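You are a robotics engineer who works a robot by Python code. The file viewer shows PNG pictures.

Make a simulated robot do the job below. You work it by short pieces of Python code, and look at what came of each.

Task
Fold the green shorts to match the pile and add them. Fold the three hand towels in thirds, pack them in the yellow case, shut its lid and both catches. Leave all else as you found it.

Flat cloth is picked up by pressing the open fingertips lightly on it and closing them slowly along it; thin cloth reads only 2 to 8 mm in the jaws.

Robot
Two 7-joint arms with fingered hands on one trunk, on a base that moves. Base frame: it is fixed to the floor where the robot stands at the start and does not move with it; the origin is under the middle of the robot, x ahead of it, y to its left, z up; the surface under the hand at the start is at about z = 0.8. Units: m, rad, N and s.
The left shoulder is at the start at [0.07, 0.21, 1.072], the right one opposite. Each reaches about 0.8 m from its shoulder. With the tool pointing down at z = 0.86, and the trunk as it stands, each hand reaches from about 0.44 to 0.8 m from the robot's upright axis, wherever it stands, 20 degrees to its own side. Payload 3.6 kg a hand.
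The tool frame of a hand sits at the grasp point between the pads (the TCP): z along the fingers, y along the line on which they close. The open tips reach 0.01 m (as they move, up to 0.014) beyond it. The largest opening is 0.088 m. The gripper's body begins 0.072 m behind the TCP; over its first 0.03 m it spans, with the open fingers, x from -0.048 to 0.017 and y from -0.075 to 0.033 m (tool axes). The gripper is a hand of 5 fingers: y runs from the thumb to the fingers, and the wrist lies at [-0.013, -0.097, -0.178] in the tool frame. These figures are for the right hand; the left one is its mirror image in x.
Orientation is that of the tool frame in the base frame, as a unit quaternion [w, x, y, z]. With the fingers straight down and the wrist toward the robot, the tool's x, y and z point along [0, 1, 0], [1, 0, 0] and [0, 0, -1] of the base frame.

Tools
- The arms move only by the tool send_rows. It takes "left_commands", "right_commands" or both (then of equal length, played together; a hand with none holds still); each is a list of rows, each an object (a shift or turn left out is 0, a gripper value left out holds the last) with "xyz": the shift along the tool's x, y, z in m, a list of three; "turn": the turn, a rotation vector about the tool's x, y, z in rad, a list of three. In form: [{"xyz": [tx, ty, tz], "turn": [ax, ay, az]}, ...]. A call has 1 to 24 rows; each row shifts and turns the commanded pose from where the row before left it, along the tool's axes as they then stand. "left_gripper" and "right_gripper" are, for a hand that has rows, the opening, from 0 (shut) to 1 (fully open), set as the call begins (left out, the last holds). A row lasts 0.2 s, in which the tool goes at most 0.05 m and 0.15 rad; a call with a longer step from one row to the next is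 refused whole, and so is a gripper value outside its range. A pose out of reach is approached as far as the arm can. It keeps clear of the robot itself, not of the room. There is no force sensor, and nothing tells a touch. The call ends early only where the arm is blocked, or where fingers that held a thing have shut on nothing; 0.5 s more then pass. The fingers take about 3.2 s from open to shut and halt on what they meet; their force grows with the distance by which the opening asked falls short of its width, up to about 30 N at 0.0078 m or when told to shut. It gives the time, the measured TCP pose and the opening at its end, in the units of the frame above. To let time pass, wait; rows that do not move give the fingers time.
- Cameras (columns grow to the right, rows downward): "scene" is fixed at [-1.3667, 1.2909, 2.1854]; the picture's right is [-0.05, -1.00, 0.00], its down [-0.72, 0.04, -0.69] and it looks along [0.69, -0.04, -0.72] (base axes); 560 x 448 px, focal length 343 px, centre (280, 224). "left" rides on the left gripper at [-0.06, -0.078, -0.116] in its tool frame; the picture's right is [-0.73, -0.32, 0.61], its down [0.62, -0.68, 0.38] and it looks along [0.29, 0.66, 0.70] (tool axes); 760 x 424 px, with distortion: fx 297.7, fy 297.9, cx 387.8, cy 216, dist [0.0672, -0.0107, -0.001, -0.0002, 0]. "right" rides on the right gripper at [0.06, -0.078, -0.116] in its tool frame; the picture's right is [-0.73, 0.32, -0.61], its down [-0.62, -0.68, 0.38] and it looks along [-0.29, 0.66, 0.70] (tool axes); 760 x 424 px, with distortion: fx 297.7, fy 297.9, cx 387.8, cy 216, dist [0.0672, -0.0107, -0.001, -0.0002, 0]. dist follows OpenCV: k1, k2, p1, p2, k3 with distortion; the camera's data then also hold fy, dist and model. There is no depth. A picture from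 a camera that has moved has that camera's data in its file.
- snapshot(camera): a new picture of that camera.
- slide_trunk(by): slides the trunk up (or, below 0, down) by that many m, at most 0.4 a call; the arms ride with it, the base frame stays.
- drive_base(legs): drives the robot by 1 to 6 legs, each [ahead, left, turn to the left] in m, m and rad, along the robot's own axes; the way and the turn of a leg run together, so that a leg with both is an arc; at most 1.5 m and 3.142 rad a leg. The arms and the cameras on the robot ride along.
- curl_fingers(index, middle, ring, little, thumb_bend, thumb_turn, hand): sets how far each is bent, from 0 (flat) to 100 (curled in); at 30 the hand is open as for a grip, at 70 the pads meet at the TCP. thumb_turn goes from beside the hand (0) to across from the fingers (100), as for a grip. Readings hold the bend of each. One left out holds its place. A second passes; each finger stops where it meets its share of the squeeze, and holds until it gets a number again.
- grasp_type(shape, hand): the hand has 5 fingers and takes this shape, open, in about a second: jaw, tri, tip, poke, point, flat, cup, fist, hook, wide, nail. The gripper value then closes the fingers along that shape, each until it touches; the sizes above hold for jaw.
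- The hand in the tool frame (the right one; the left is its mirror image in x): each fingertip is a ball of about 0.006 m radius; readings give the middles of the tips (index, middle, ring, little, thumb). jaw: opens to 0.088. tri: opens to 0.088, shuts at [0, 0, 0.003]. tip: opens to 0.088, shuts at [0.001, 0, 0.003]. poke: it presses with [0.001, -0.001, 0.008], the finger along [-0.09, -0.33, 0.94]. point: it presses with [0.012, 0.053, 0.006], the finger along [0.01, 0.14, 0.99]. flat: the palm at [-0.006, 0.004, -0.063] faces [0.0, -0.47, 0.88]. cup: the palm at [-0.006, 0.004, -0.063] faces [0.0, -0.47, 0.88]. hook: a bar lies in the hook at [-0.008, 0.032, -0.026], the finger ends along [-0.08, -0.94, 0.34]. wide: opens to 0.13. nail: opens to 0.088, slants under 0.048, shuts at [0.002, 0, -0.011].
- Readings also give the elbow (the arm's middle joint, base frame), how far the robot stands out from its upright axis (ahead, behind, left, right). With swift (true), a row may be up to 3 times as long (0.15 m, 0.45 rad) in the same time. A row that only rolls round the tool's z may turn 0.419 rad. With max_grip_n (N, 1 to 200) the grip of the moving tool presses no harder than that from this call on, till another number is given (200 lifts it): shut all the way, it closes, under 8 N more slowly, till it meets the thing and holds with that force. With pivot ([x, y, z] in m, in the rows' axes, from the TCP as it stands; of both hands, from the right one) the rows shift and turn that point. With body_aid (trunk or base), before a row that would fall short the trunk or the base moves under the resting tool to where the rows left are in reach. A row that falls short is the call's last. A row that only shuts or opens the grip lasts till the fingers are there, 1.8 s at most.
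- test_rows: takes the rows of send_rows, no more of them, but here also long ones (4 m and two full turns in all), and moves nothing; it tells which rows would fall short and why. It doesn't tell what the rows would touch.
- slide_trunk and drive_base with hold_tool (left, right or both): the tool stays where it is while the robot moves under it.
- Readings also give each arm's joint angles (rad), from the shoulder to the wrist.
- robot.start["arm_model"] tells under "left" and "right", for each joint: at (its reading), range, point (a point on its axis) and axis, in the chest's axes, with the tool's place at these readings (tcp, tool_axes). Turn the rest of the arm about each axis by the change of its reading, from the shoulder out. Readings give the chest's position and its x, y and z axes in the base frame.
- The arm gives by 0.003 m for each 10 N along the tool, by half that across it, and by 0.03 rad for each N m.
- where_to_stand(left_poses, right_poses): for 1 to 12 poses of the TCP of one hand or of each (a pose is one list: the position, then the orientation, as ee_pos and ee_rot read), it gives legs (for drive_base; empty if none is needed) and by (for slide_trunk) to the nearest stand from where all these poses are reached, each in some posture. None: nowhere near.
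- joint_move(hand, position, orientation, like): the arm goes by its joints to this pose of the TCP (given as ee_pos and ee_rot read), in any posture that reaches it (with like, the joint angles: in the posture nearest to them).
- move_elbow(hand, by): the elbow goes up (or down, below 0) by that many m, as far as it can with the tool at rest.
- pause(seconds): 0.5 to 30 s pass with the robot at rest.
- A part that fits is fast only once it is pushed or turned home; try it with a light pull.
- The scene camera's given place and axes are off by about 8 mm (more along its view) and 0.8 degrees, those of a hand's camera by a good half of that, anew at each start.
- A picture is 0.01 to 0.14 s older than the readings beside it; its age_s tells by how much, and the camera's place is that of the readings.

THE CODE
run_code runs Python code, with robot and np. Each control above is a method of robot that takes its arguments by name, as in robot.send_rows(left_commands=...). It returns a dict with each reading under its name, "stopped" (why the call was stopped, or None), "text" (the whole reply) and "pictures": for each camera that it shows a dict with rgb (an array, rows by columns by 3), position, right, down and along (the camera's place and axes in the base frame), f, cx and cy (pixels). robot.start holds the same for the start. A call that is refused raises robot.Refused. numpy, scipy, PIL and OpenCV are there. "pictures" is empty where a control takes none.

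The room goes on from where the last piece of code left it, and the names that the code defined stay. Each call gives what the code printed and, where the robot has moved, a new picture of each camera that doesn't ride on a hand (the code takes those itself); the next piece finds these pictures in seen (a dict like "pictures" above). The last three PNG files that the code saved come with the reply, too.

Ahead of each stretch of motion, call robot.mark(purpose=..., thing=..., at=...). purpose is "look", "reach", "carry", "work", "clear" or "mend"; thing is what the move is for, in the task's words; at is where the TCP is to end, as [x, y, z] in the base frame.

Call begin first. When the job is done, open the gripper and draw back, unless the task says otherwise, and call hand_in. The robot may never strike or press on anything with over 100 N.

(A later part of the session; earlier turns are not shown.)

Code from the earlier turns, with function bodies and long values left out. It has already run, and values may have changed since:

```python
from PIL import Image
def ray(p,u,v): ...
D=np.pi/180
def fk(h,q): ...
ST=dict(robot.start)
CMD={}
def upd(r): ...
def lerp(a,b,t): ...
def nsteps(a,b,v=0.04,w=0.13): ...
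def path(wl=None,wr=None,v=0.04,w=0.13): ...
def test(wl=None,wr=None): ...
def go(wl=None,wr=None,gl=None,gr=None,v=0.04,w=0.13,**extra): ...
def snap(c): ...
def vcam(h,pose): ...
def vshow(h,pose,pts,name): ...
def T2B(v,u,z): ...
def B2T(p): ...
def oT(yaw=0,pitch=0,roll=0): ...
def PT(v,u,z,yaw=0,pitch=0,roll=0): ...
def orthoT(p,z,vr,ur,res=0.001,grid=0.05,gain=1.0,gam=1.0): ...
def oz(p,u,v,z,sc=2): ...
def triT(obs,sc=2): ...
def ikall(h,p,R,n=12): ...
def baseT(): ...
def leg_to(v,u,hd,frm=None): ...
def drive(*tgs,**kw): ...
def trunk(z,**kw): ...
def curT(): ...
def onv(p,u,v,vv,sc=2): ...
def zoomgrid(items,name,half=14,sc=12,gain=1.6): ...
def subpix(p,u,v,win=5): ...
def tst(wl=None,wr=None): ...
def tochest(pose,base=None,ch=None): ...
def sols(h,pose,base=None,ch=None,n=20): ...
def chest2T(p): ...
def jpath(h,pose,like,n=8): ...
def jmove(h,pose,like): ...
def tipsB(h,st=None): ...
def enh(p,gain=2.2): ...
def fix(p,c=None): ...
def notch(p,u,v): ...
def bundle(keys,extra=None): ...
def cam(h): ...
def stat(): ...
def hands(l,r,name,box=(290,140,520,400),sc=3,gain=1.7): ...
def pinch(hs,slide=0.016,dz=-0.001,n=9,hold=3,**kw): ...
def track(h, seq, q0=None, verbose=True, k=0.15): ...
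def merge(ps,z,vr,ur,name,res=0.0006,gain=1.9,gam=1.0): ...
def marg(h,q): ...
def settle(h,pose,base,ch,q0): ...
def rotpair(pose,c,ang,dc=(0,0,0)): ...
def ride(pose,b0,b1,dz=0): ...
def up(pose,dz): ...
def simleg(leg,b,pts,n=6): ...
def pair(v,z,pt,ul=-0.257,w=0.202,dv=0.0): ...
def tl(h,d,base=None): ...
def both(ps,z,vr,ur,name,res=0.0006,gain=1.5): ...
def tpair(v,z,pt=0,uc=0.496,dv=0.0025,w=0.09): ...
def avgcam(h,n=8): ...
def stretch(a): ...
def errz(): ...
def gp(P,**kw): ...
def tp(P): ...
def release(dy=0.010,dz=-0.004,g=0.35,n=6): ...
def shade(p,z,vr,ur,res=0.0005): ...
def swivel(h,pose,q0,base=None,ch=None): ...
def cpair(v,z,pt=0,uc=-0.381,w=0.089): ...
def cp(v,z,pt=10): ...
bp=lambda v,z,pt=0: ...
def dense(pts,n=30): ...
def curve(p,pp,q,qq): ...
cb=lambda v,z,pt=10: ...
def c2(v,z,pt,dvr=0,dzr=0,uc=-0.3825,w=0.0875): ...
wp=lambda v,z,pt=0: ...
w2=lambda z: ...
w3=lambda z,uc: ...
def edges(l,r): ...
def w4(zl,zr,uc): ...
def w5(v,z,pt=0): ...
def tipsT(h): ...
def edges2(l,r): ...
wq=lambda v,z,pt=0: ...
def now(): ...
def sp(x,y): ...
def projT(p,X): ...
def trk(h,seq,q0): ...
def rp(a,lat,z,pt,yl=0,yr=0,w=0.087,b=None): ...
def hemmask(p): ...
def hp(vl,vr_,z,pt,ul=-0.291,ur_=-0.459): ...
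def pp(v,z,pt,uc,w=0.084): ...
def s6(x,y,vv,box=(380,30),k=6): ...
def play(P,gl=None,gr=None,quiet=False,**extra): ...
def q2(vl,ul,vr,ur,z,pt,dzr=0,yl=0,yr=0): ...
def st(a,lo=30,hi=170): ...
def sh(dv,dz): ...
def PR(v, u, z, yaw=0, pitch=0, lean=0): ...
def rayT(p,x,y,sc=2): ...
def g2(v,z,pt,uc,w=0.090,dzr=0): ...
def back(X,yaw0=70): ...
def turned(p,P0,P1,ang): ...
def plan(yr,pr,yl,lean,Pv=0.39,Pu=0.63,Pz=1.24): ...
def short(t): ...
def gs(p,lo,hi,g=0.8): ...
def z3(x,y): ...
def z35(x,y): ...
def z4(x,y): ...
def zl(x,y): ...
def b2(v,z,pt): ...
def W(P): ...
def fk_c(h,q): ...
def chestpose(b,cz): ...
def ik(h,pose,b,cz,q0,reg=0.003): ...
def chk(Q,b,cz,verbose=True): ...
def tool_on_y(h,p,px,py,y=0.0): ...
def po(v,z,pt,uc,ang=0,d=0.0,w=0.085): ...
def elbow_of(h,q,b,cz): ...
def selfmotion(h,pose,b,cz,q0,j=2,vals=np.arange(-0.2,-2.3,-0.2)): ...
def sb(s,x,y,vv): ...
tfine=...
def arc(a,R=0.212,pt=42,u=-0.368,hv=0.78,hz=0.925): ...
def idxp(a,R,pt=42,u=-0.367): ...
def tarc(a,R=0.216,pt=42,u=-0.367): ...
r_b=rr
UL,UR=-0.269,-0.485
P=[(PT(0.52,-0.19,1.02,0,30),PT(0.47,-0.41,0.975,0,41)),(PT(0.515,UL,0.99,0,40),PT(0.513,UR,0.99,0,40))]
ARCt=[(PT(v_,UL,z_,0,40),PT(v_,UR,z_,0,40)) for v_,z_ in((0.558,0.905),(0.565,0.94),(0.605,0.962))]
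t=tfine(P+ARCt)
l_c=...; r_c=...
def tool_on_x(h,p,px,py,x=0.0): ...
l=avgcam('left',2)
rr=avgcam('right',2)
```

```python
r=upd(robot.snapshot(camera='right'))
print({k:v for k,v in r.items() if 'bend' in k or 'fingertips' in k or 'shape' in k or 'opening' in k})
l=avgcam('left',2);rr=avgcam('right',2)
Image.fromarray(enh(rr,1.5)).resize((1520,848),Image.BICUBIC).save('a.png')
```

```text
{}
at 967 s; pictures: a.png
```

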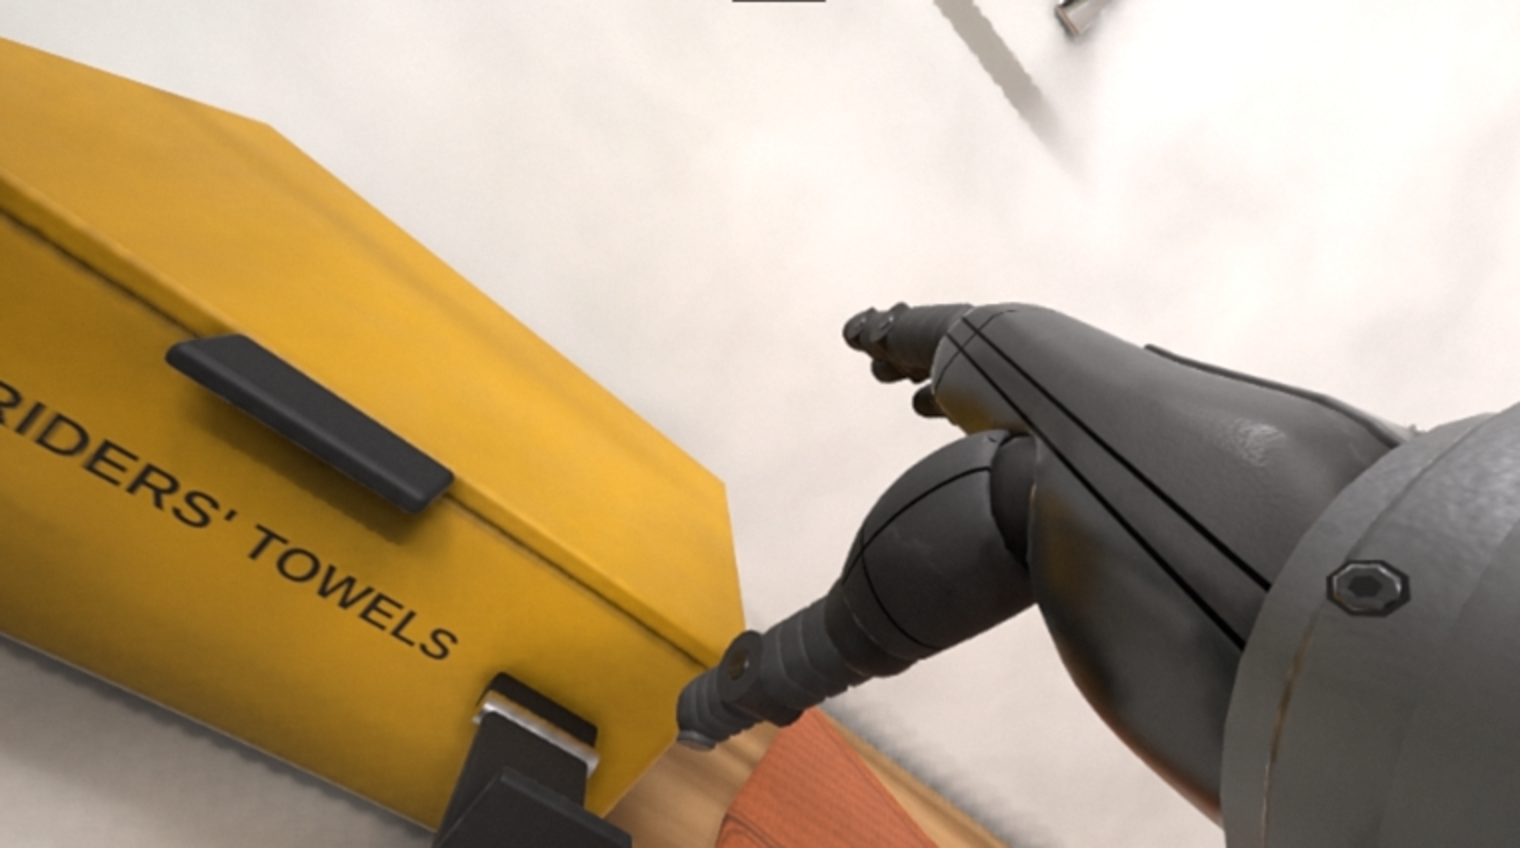

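```python
for h in('left','right'):
    r=upd(robot.curl_fingers(thumb_bend=52,hand=h))
    print(h,ST[h+'_bend'],ST[h+'_fingertips'])
l=avgcam('left',2);rr=avgcam('right',2)
Image.fromarray(enh(rr,1.5)).resize((1520,848),Image.BICUBIC).save('a.png')
stat()
```

```text
left [8.0, 8.0, 8.0, 7.0, 23.0, 100.0] [[-0.0082, 0.0737, -0.0132], [0.0092, 0.0804, -0.0084], [0.0247, 0.0755, -0.0131], [0.0416, 0.0611, -0.0255], [0.0022, -0.0423, 0.0036]]
right [6.0, 8.0, 8.0, 8.0, 19.0, 100.0] [[0.0081, 0.0742, -0.0135], [-0.0094, 0.0799, -0.008], [-0.0262, 0.0744, -0.0127], [-0.0419, 0.0601, -0.0258], [-0.0011, -0.0438, 0.0016]]
left [ 0.5144 -0.2696  0.9903] err [-0.0006 -0.0006  0.0003] rot [0.007 0.001 0.003] op 0.1027 tips [[-0.0082, 0.0737, -0.0132], [0.0092, 0.0804, -0.0084], [0.0022, -0.0423, 0.0036]]
right [ 0.5124 -0.4851  0.9905] err [-0.0006 -0.0001  0.0005] rot [-0.001 -0.     0.003] op 0.1046 tips [[0.0081, 0.0742, -0.0135], [-0.0094, 0.0799, -0.008], [-0.0011, -0.0438, 0.0016]]
at 970 s; pictures: scene, a.png
```

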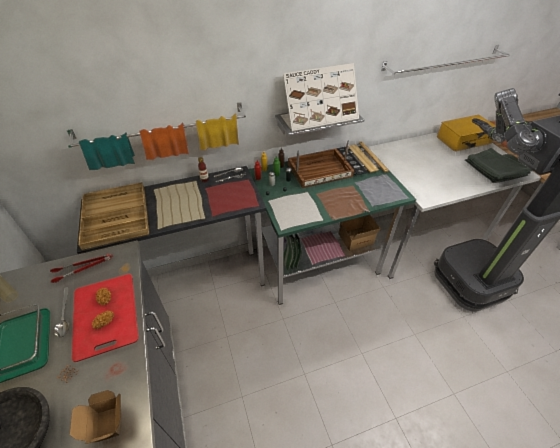

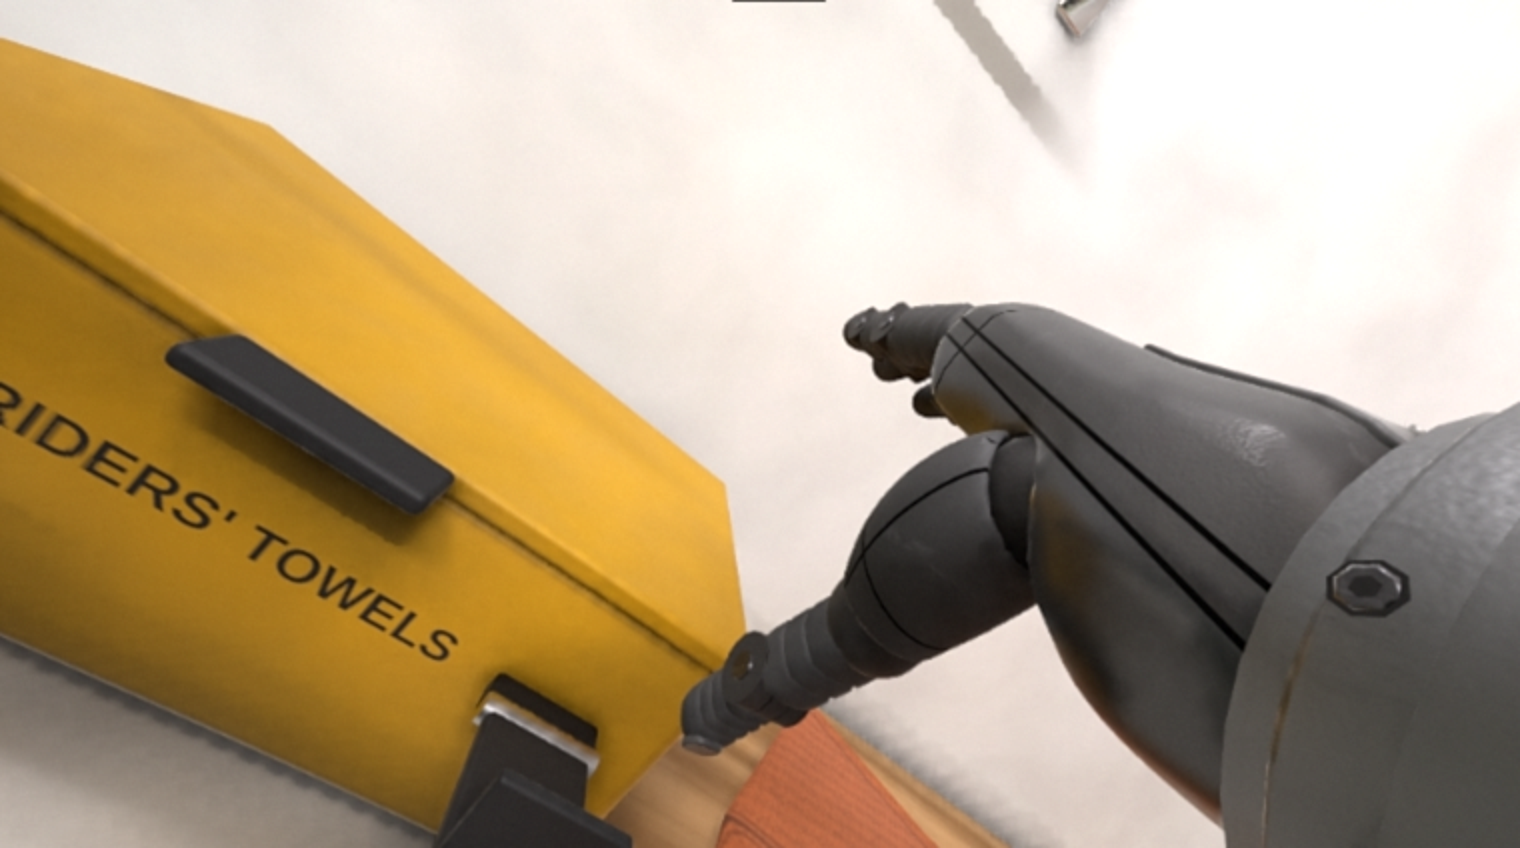

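```python
print(r['text'])
print(robot.start['left_bend'],robot.start['left_fingertips'])
```

```text
time: 969.9
left_ee_pos: [0.5677, -0.1223, 0.9903]
left_ee_rot: [0.204, 0.57, 0.748, 0.27]
left_opening: 0.1027
left_shape: fingers
left_bend: [8.0, 8.0, 8.0, 7.0, 32.0, 100.0]
left_fingertips: [[-0.0082, 0.0737, -0.0132], [0.0092, 0.0804, -0.0084], [0.0247, 0.0755, -0.0131], [0.0416, 0.0611, -0.0255], [0.0022, -0.0423, 0.0036]]
left_joint angles: [1.95, -0.323, -2.557, 1.798, 0.565, -1.417, 2.681]
left_elbow: [0.333, -0.027, 1.324]
right_ee_pos: [0.6234, -0.3305, 0.9905]
right_ee_rot: [0.207, 0.57, 0.747, 0.273]
right_opening: 0.1046
right_shape: fingers
right_bend: [6.0, 8.0, 8.0, 8.0, 19.0, 100.0]
right_fingertips: [[0.0081, 0.0742, -0.0135], [-0.0094, 0.0799, -0.008], [-0.0262, 0.0744, -0.0127], [-0.0419, 0.0601, -0.0258], [-0.0011, -0.0438, 0.0016]]
right_joint angles: [0.592, 1.21, -1.084, 2.14, -0.384, -0.883, 1.651]
right_elbow: [0.309, -0.642, 1.138]
trunk travel left (down, up): [-0.776, 0.164]
robot x, y, heading: [0.0285, -0.2158, 0.274]
stands out: [0.61, 0.27, 0.28, 0.56]
chest position: [0.0314, -0.2154, 1.2401]
chest axes: [[0.9628, 0.2703, -0.0025], [-0.2703, 0.9628, 0.0017], [0.0029, -0.001, 1.0]]
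[30.0, 30.0, 30.0, 30.0, 30.0, 97.0] [[-0.005, 0.0491, 0.0018], [0.0088, 0.0497, 0.0035], [0.0237, 0.0502, 0.0003], [0.0359, 0.0488, -0.0164], [0.0004, -0.0499, 0.0007]]
at 970 s; pictures: none, as the robot has not moved
```

```python
def thp(h,v,z,pt,u):
    t_=np.array(TH_OFF[h]);p=PT(0,0,0,0,pt);d=B2T(p[1]@t_)
    return PT(v-d[0],u-d[1],z-d[2],0,pt)
TH_OFF={'left':[0.002,-0.042,0.0033],'right':[-0.0004,-0.0435,0.0024]}
def th2(v,z,pt=50): return thp('left',v,z,pt,UL),thp('right',v,z,pt,-0.487)
def thr(rho,phi,pt=50): return th2(0.552-rho*np.cos(phi*D),0.872+rho*np.sin(phi*D),pt)
C1=[th2(0.474,0.915,47),th2(0.483,0.873)]
C2=[th2(0.497,0.873),thr(0.053,15),thr(0.052,25,49),thr(0.051,35,48),thr(0.05,45,47),thr(0.05,55,46),thr(0.049,63,45),thr(0.048,69,45)]
C3=[th2(0.544,0.917,45)]
print(tfine(C1+C2+C3,0.012))
chk(C1+C2+C3,baseT(),1.24)
```

```text
left hand would fall short: row 1, 2, 3, 4, 5, 6, 7, 8 (row 1: joint 3, 6 at its end (1 is at the shoulder); short by 0.012 m and 0.035 rad; another posture of the arm reaches the last pose; with body_aid the robot looks for a place from which the rows are in 
  left 39(e1.71,w-1.39) 47(e1.55,w-1.39) 40(e1.50,w-1.39) 38(e1.53,w-1.39) 33(e1.54,w-1.39) 28(e1.54,w-1.39) 21(e1.54,w-1.39) 15(e1.53,w-1.39) 9(e1.52,w-1.39) 6(e1.50,w-1.39) 2(e1.46,w-1.39)
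  right 0(e2.02,w-0.89) 0(e1.85,w-0.89) 0(e1.81,w-0.86) 0(e1.84,w-0.85) 0(e1.86,w-0.84) 0(e1.86,w-0.83) 0(e1.86,w-0.81) 0(e1.86,w-0.79) 0(e1.84,w-0.78) 0(e1.83,w-0.77) 0(e1.79,w-0.75)
at 970 s; pictures: scene
```

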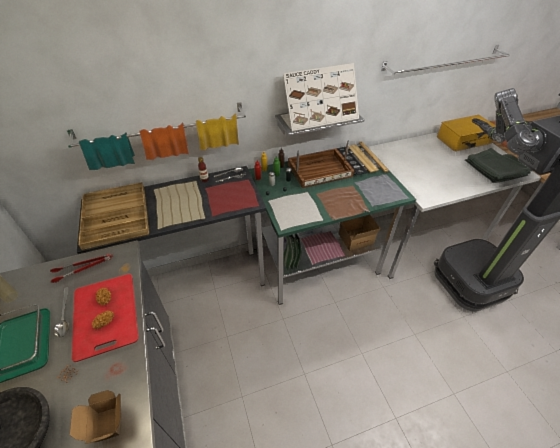

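```python
def thp(h,v,z,pt,u,yaw=0):
    t_=np.array(TH_OFF[h]);p=PT(0,0,0,yaw,pt);d=B2T(p[1]@t_)
    return PT(v-d[0],u-d[1],z-d[2],yaw,pt)
for YL in(-12,-20,-28):
    def th2(v,z,pt=50): return thp('left',v,z,pt,UL,YL),thp('right',v,z,pt,-0.487)
    C1=[th2(0.474,0.915,47),th2(0.483,0.873)]
    C2=[th2(0.497,0.873),thr(0.053,15),thr(0.052,25,49),thr(0.051,35,48),thr(0.05,45,47),thr(0.05,55,46),thr(0.049,63,45),thr(0.048,69,45)]
    C3=[th2(0.544,0.917,45)]
    print(YL,tfine(C1+C2+C3,0.012))
    chk([(c[0],None) for c in C1+C2+C3],baseT(),1.24)
```

```text
-12 left hand would fall short: row 1, 2, 3, 4, 5, 6, 7, 8 (row 1: joint 3, 6 at its end (1 is at the shoulder); short by 0.012 m and 0.07 rad; another posture of the arm reaches the last pose; with body_aid the robot looks for a place from which the rows are in r
  left 25(e1.77,w-1.39) 0(e1.60,w-1.39) 0(e1.56,w-1.35) 0(e1.59,w-1.35) 0(e1.60,w-1.34) 0(e1.61,w-1.32) 0(e1.61,w-1.29) 0(e1.60,w-1.27) 0(e1.59,w-1.24) 0(e1.57,w-1.23) 0(e1.53,w-1.20)
  right 
-20 left hand would fall short: row 1, 2, 3, 4, 5, 6, 7, 8 (row 1: joint 3, 6 at its end (1 is at the shoulder); short by 0.013 m and 0.087 rad; another posture of the arm reaches the last pose; with body_aid the robot looks for a place from which the rows are in 
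  left 0(e1.79,w-1.39) 0(e1.63,w-1.39) 0(e1.58,w-1.35) 0(e1.61,w-1.34) 0(e1.63,w-1.32) 0(e1.63,w-1.29) 0(e1.63,w-1.26) 0(e1.62,w-1.22) 0(e1.61,w-1.18) 0(e1.59,w-1.17) 0(e1.56,w-1.14)
  right 
-28 left hand would fall short: row 1, 2, 4, 6, 8 (row 1: joint 3, 6 at its end (1 is at the shoulder); short by 0.011 m and 0.105 rad; another posture of the arm reaches the last pose; )
  left 0(e1.80,w-1.36) 0(e1.64,w-1.37) 0(e1.59,w-1.33) 0(e1.62,w-1.32) 0(e1.63,w-1.29) 0(e1.64,w-1.25) 0(e1.63,w-1.21) 0(e1.62,w-1.17) 0(e1.61,w-1.13) 0(e1.59,w-1.11) 0(e1.55,w-1.08)
  right 
at 970 s; pictures: scene
```

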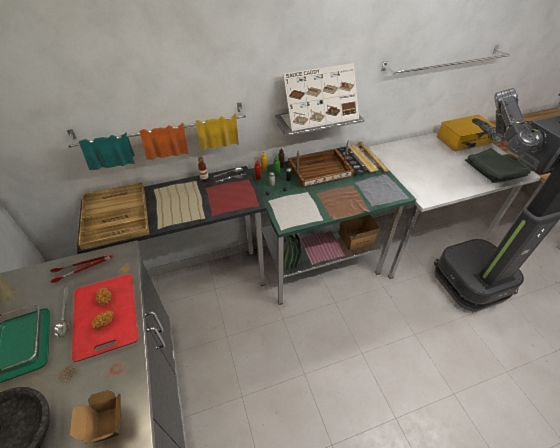

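```python
for b_,YL in(((-0.12,-0.2155,0),0),((-0.12,-0.2155,0),-14),((-0.125,-0.36,0),0)):
    def th2(v,z,pt=50): return thp('left',v,z,pt,UL,YL),thp('right',v,z,pt,-0.487)
    C1=[th2(0.474,0.915,47),th2(0.483,0.873)]
    C2=[th2(0.497,0.873),thr(0.053,15),thr(0.051,35,48),thr(0.05,55,46),thr(0.048,69,45)]
    C3=[th2(0.544,0.917,45)]
    print(b_,YL);chk([(CMD['left'],CMD['right'])]+C1+C2+C3,b_,1.24)
```

```text
(-0.12, -0.2155, 0) 0
  left 0(e1.45,w-1.19) 0(e1.38,w-1.38) 0(e1.18,w-1.38) 0(e1.11,w-1.33) 0(e1.14,w-1.32) 0(e1.16,w-1.27) 0(e1.13,w-1.19) 0(e1.08,w-1.13) 0(e1.02,w-1.09)
  right 0(e1.78,w-0.72) 0(e1.71,w-0.70) 0(e1.53,w-0.67) 0(e1.47,w-0.64) 0(e1.50,w-0.64) 0(e1.51,w-0.62) 0(e1.49,w-0.60) 0(e1.44,w-0.57) 0(e1.40,w-0.55)
(-0.12, -0.2155, 0) -14
  left 0(e1.45,w-1.19) 0(e1.46,w-1.24) 0(e1.27,w-1.25) 0(e1.20,w-1.20) 0(e1.23,w-1.19) 0(e1.25,w-1.12) 0(e1.22,w-1.04) 0(e1.16,w-0.97) 0(e1.11,w-0.94)
  right 0(e1.78,w-0.72) 0(e1.71,w-0.70) 0(e1.53,w-0.67) 0(e1.47,w-0.64) 0(e1.50,w-0.64) 0(e1.51,w-0.62) 0(e1.49,w-0.60) 0(e1.44,w-0.57) 0(e1.40,w-0.55)
(-0.125, -0.36, 0) 0
  left 0(e1.72,w-1.19) 0(e1.65,w-1.38) 0(e1.48,w-1.39) 0(e1.42,w-1.35) 0(e1.44,w-1.34) 0(e1.46,w-1.27) 0(e1.43,w-1.19) 0(e1.39,w-1.13) 0(e1.34,w-1.10)
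  right 0(e1.76,w-1.03) 0(e1.68,w-0.98) 0(e1.51,w-0.93) 0(e1.45,w-0.89) 0(e1.48,w-0.90) 0(e1.49,w-0.88) 0(e1.46,w-0.86) 0(e1.42,w-0.84) 0(e1.37,w-0.81)
at 970 s; pictures: none, as the robot has not moved
```

```python
YL=-14
def th2(v,z,pt=50): return thp('left',v,z,pt,UL,YL),thp('right',v,z,pt,-0.487)
C1=[th2(0.474,0.915,46),th2(0.482,0.875)]
C2=[th2(0.497,0.873),thr(0.053,15),thr(0.052,25,49),thr(0.051,35,48),thr(0.05,45,47),thr(0.05,55,46),thr(0.049,63,45),thr(0.048,68,45)]
C3=[th2(0.544,0.917,45)]
drive((-0.12,-0.2155,0),hold_tool='both')
print(np.round(ST['left_joint angles'],2),np.round(ST['right_joint angles'],2))
t=tfine(C1+C2+C3,0.012);print(t)
if t.startswith('every row'):
    gp(C1,v=[0.025,0.012])
    stat();print(tipsT('left')+np.array([0,0,0.006]),tipsT('right')+np.array([0,0,0.006]))
    l=avgcam('left',2);rr=avgcam('right',2)
    Image.fromarray(np.hstack([enh(l,1.7),enh(rr,1.7)])).save('a.png')
    hands(l,rr,'b.png',box=(270,170,540,424),gain=2.0)
    s=snap('scene');Image.fromarray(s['rgb']).crop((430,90,550,190)).resize((1080,900),Image.BICUBIC).save('c.png')
```

```text
legs [[-0.09   0.    -0.003]] now [-0.1215 -0.2134 -0.0874] None
[ 1.84 -0.23 -2.57  1.48  0.47 -1.2   2.52] [ 0.75  1.   -1.08  1.81 -0.25 -0.73  1.49]
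every row is in reach
left [ 0.5065 -0.2769  0.9103] err [ 0.0013 -0.0001  0.001 ] rot [0.001 0.005 0.   ] op 0.103 tips [[-0.0082, 0.0737, -0.0132], [0.0092, 0.0804, -0.0084], [0.0037, -0.0427, 0.0025]]
right [ 0.5084 -0.4864  0.91  ] err [0.0003 0.0002 0.0001] rot [-0.     0.005  0.001] op 0.1053 tips [[0.0081, 0.0742, -0.0135], [-0.0094, 0.0799, -0.008], [-0.0011, -0.0438, 0.0016]]
[[ 0.54075454 -0.29401122  0.9751777 ]
 [ 0.55265898 -0.27902542  0.97727533]
 [ 0.54980137 -0.26236019  0.97660147]
 [ 0.53561897 -0.24146336  0.97361617]
 [ 0.48259743 -0.26712822  0.87602068]] [[ 0.54572774 -0.47836699  0.97555614]
 [ 0.553666   -0.49584221  0.97632486]
 [ 0.54658948 -0.51266263  0.97506939]
 [ 0.52741816 -0.52842052  0.97247337]
 [ 0.48150081 -0.4874247   0.8754087 ]]
at 975 s; pictures: scene, a.png, b.png, c.png
```

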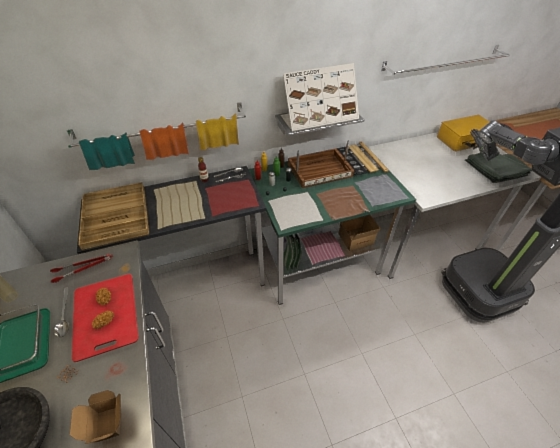

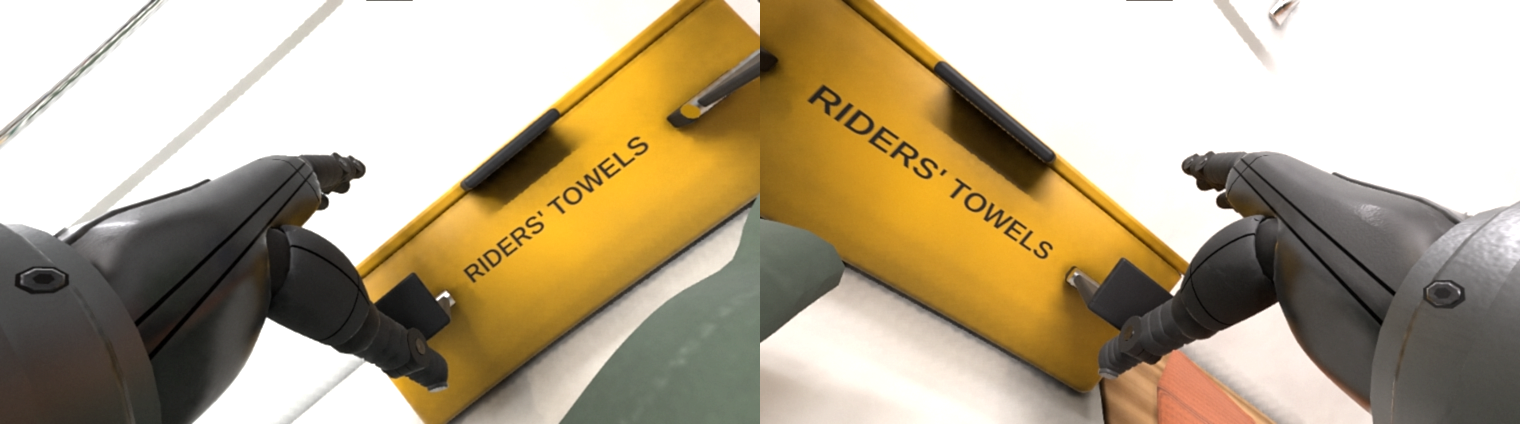

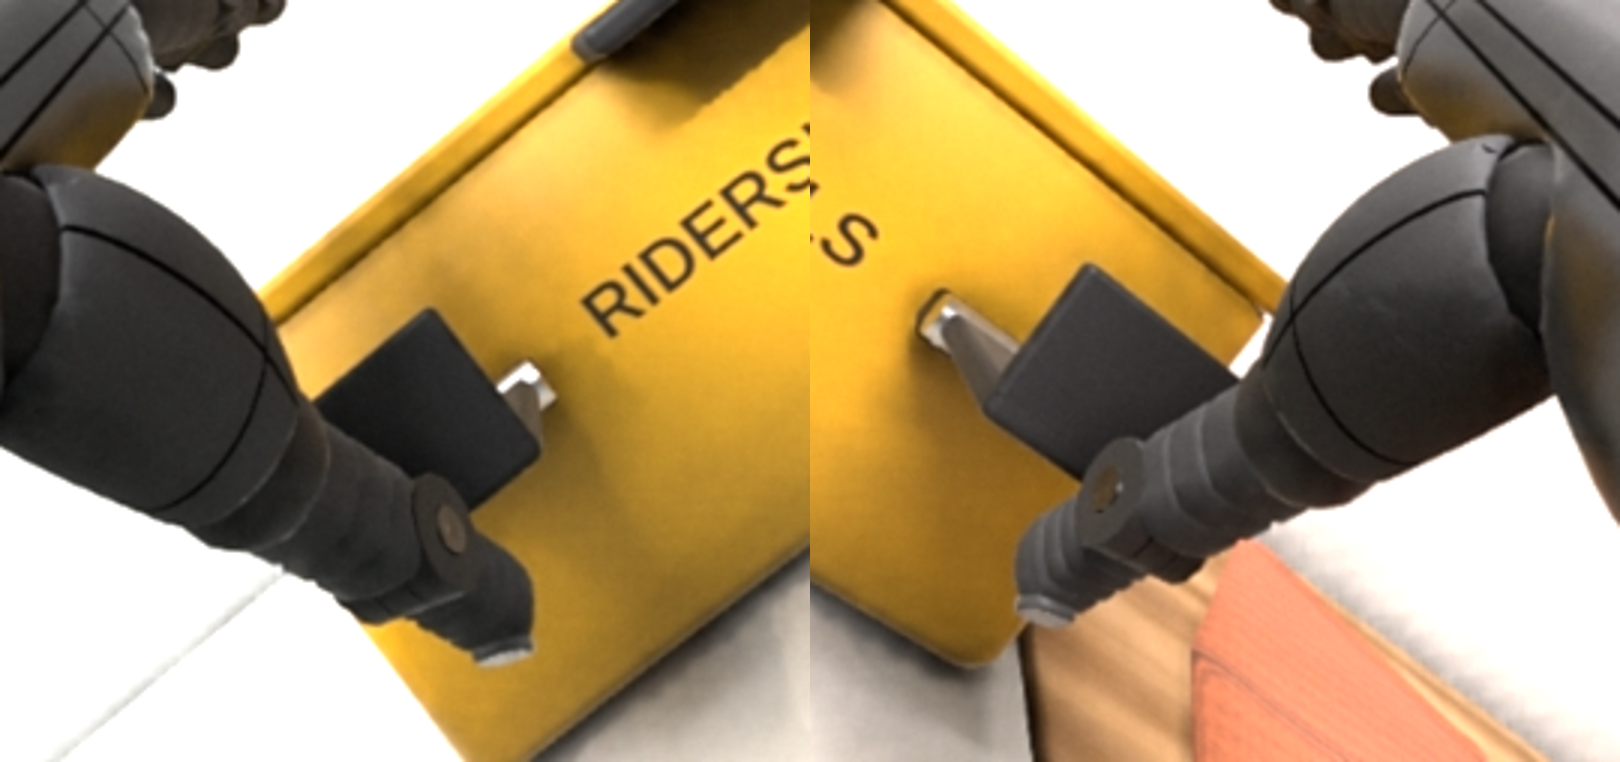

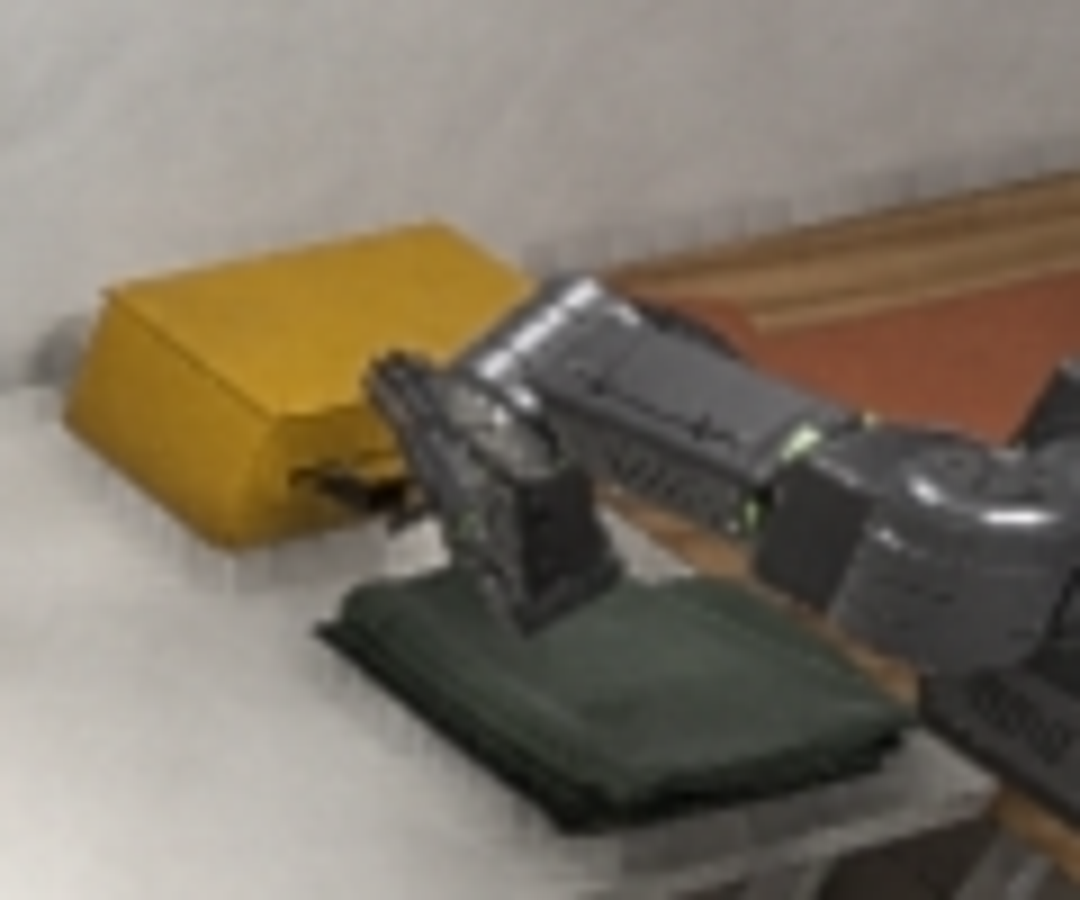

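```python
robot.mark(purpose='work',thing="yellow case's two catches, swing them shut",at=[float(x) for x in C3[0][0][0]])
gp(C2[:4],v=[0.005,0.006,0.007,0.007])
stat()
l=avgcam('left',2);rr=avgcam('right',2)
Image.fromarray(np.hstack([enh(l,1.7),enh(rr,1.7)])).save('a.png')
hands(l,rr,'b.png',box=(270,170,540,424),gain=2.0)
```

```text
left [ 0.5357 -0.2771  0.9358] err [0.0011 0.     0.0011] rot [-0.002 -0.     0.003] op 0.1094 tips [[-0.0082, 0.0737, -0.0132], [0.0092, 0.0804, -0.0084], [0.002, -0.0487, 0.0013]]
right [ 0.5374 -0.4861  0.9352] err [-0.0001  0.0005  0.    ] rot [-0.005  0.004  0.001] op 0.111 tips [[0.0081, 0.0742, -0.0135], [-0.0094, 0.0799, -0.008], [-0.0055, -0.0497, 0.0003]]
at 978 s; pictures: scene, a.png, b.png
```

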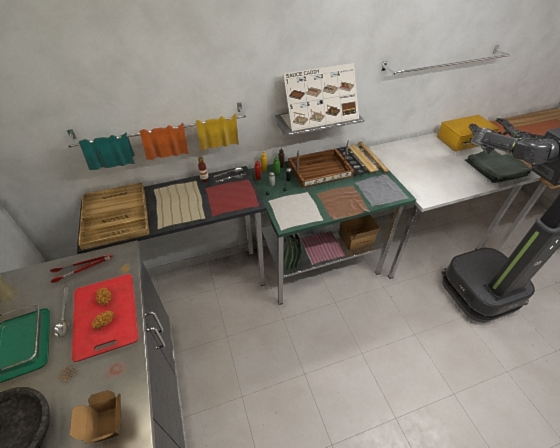

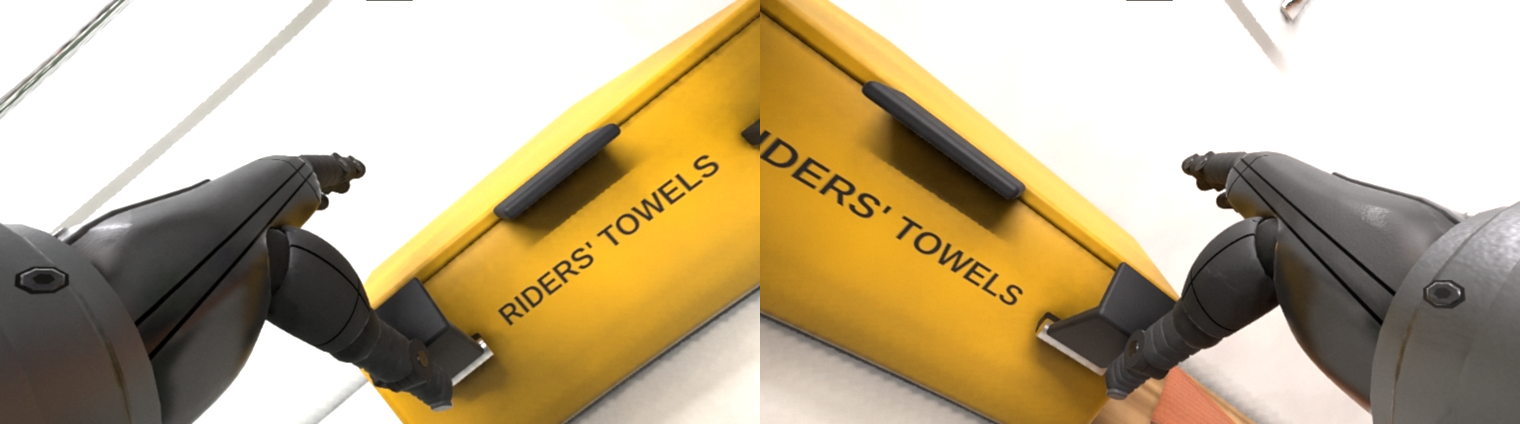

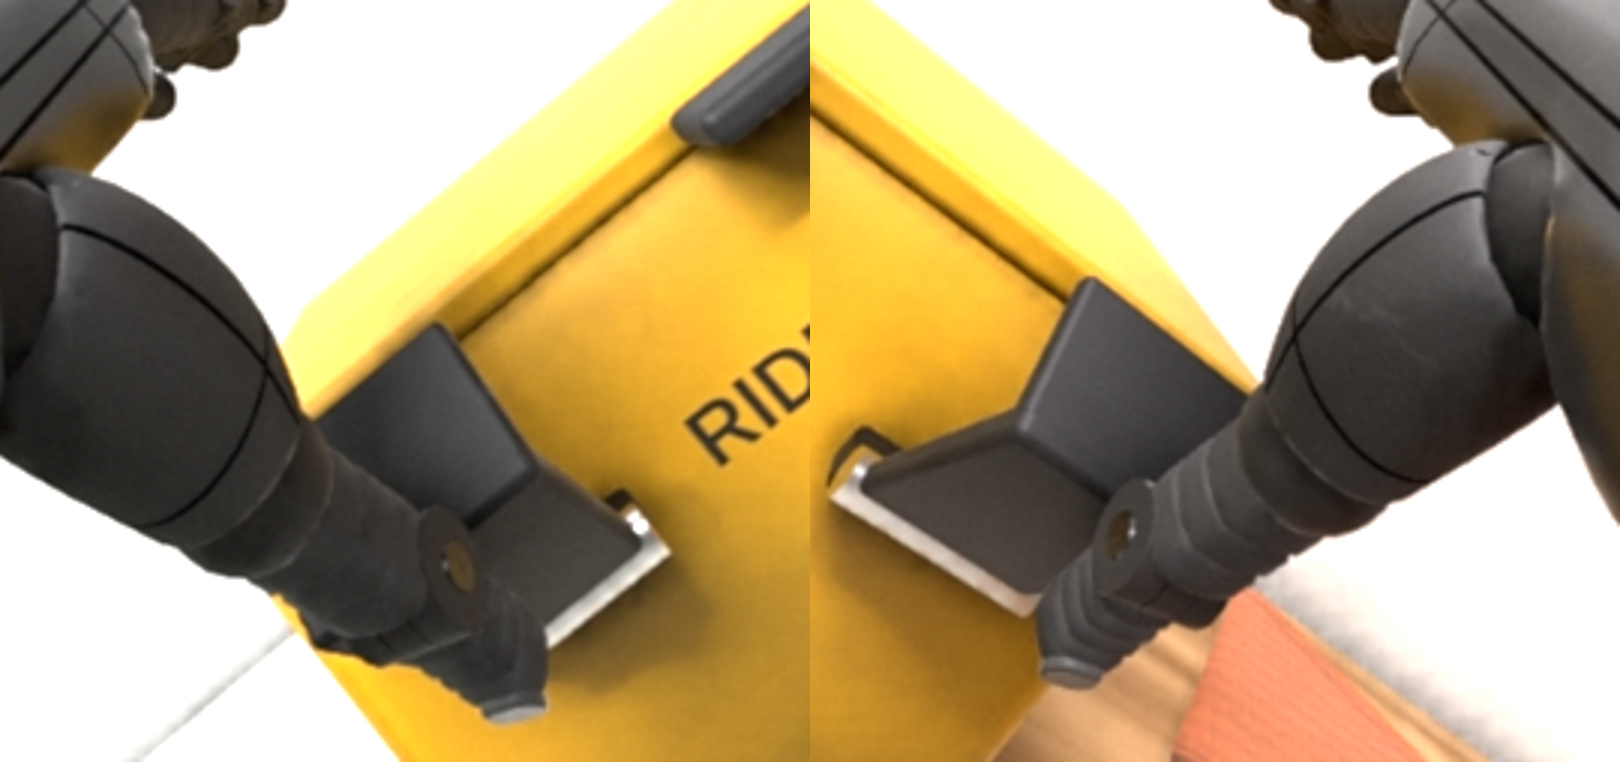

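```python
def cpx(x,y,right): return (270+(x-(810 if right else 0))/3)*2,(170+y/3)*2
print('pin L right end',oz(l,*cpx(672,550,0),0.869),'pin R left end',oz(rr,*cpx(830,490,1),0.869))
for nm,p_,px,u_ in(('L corner',l,cpx(537,470,0),-0.2875),('L tip',l,cpx(438,322,0),-0.2875),('R corner',rr,cpx(1015,415,1),-0.468),('R tip',rr,cpx(1088,277,1),-0.468)):
    c,d=rayT(p_,*px);X=c+d*(u_-c[1])/d[1];print(nm,np.round(X,4),np.degrees(np.arctan2(X[2]-0.872,0.552-X[0])).round(1))
gp(C2[4:],v=0.006)
stat();print(tipsT('left')[4]+np.array([0,0,0.006]),tipsT('right')[4]+np.array([0,0,0.006]))
l=avgcam('left',2);rr=avgcam('right',2)
Image.fromarray(np.hstack([enh(l,1.7),enh(rr,1.7)])).save('a.png')
hands(l,rr,'b.png',box=(270,170,540,424),gain=2.0)
```

```text
pin L right end [ 0.5527 -0.2883  0.869 ] pin R left end [ 0.5578 -0.4663  0.869 ]
L corner [ 0.487  -0.2875  0.9199] 36.4
L tip [ 0.5059 -0.2875  0.936 ] 54.3
R corner [ 0.5127 -0.468   0.9138] 46.8
R tip [ 0.5269 -0.468   0.9327] 67.5
left [ 0.5611 -0.2771  0.9499] err [0.001  0.0004 0.0014] rot [-0.003  0.003 -0.   ] op 0.1114 tips [[-0.0082, 0.0737, -0.0132], [0.0092, 0.0804, -0.0084], [0.0034, -0.0508, -0.0005]]
right [ 0.5628 -0.4866  0.9491] err [-0.0003 -0.      0.0001] rot [ 0.     0.001 -0.006] op 0.1117 tips [[0.0081, 0.0742, -0.0135], [-0.0094, 0.0799, -0.008], [-0.0056, -0.0511, -0.0003]]
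[ 0.52675885 -0.26506825  0.9142419 ] [ 0.52649461 -0.49249118  0.91321403]
at 980 s; pictures: scene, a.png, b.png
```

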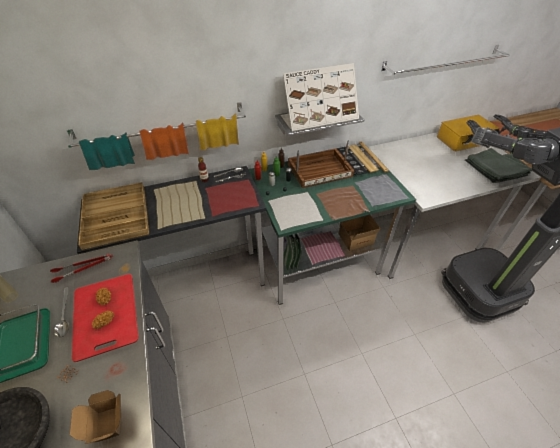

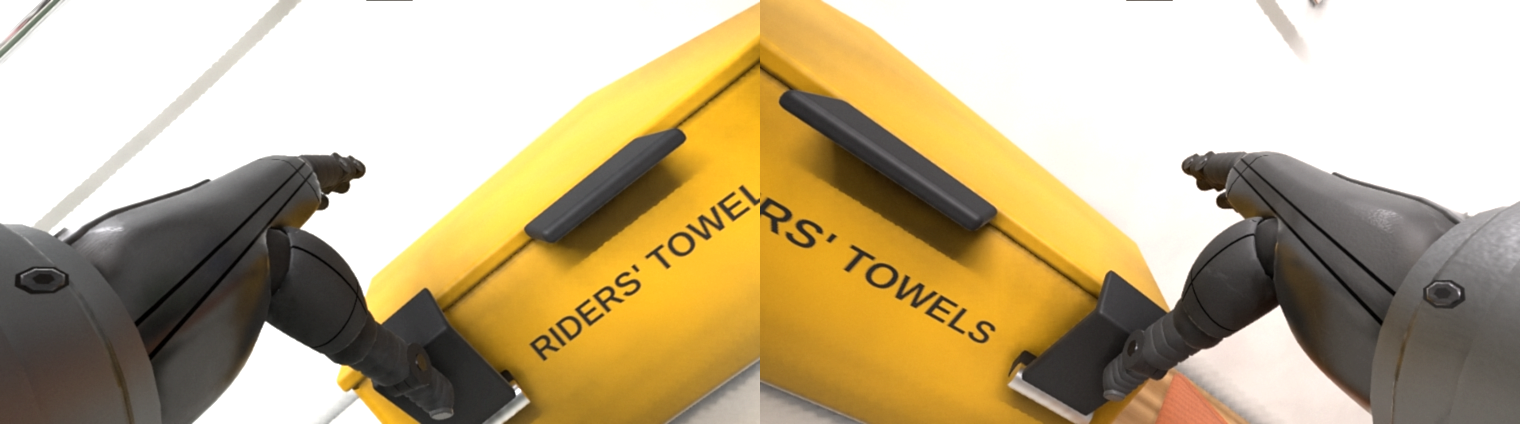

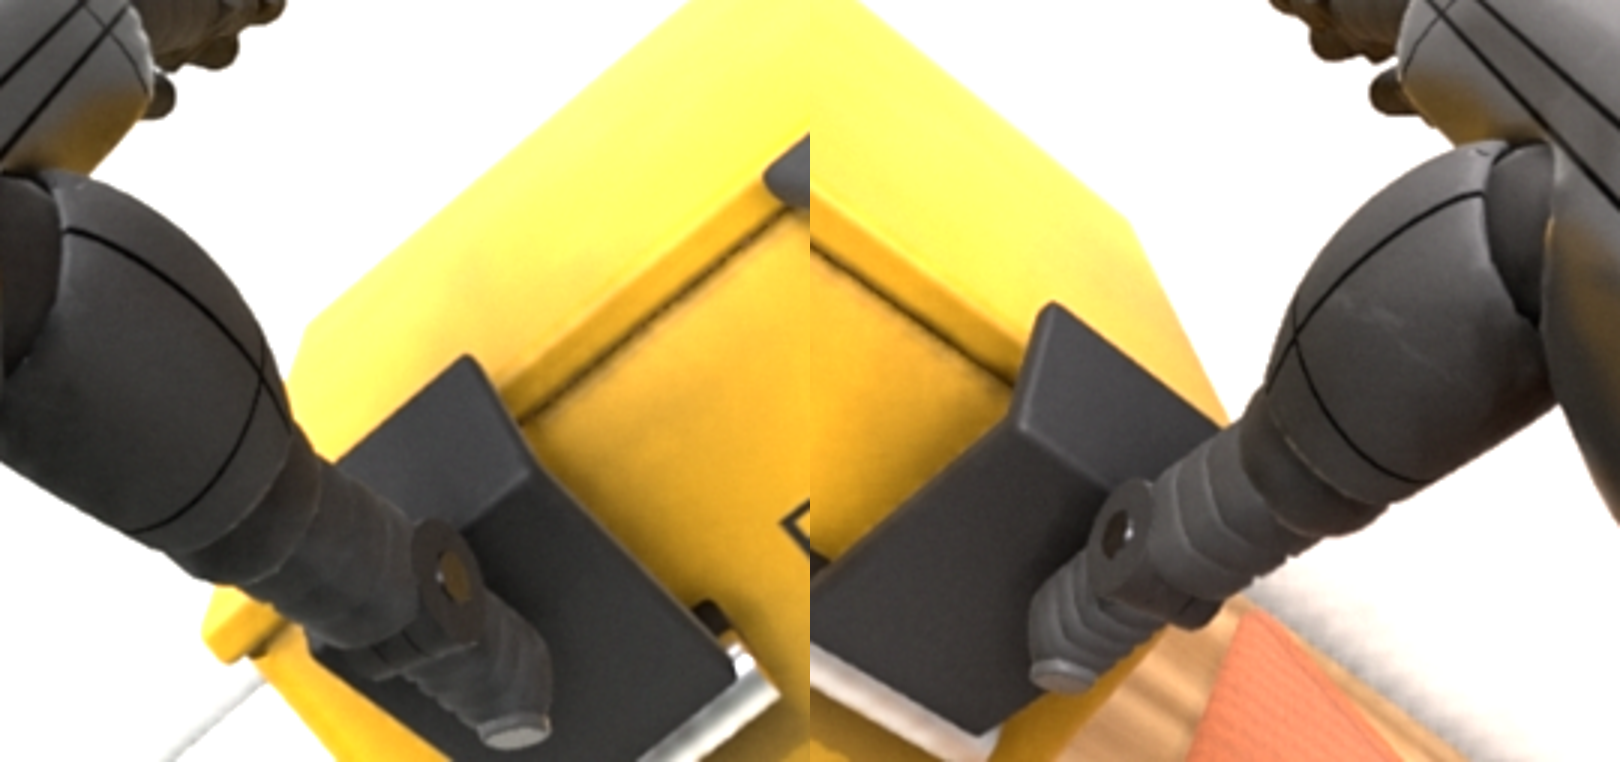

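```python
Q=[th2(0.541,0.9185,45),(thp('left',0.549,0.9195,45,UL,YL),thp('right',0.551,0.9195,45,-0.486))]
t=tfine(Q,0.005);print(t)
if t.startswith('every row'):
    gp(Q,v=[0.004,0.003])
    stat();print(tipsT('left')[4]+np.array([0,0,0.006]),tipsT('right')[4]+np.array([0,0,0.006]))
    l=avgcam('left',2);rr=avgcam('right',2);l_d,r_d=l,rr
    Image.fromarray(np.hstack([enh(l,1.5),enh(rr,1.5)])).save('a.png')
    hands(l,rr,'b.png',box=(270,170,540,424),gain=1.8)
```

```text
every row is in reach
left [ 0.576  -0.2776  0.9528] err [ 0.0009 -0.0001  0.0013] rot [-0.005  0.005 -0.001] op 0.1101 tips [[-0.0082, 0.0737, -0.0132], [0.0092, 0.0804, -0.0084], [0.0096, -0.0504, 0.0004]]
right [ 0.5792 -0.4855  0.9517] err [-0.0009  0.0001 -0.0003] rot [ 0.     0.001 -0.006] op 0.1117 tips [[0.0081, 0.0742, -0.0135], [-0.0094, 0.0799, -0.008], [-0.0045, -0.0507, 0.0002]]
[ 0.54408534 -0.2598209   0.91674462] [ 0.54350534 -0.49032713  0.91573939]
at 982 s; pictures: scene, a.png, b.png
```

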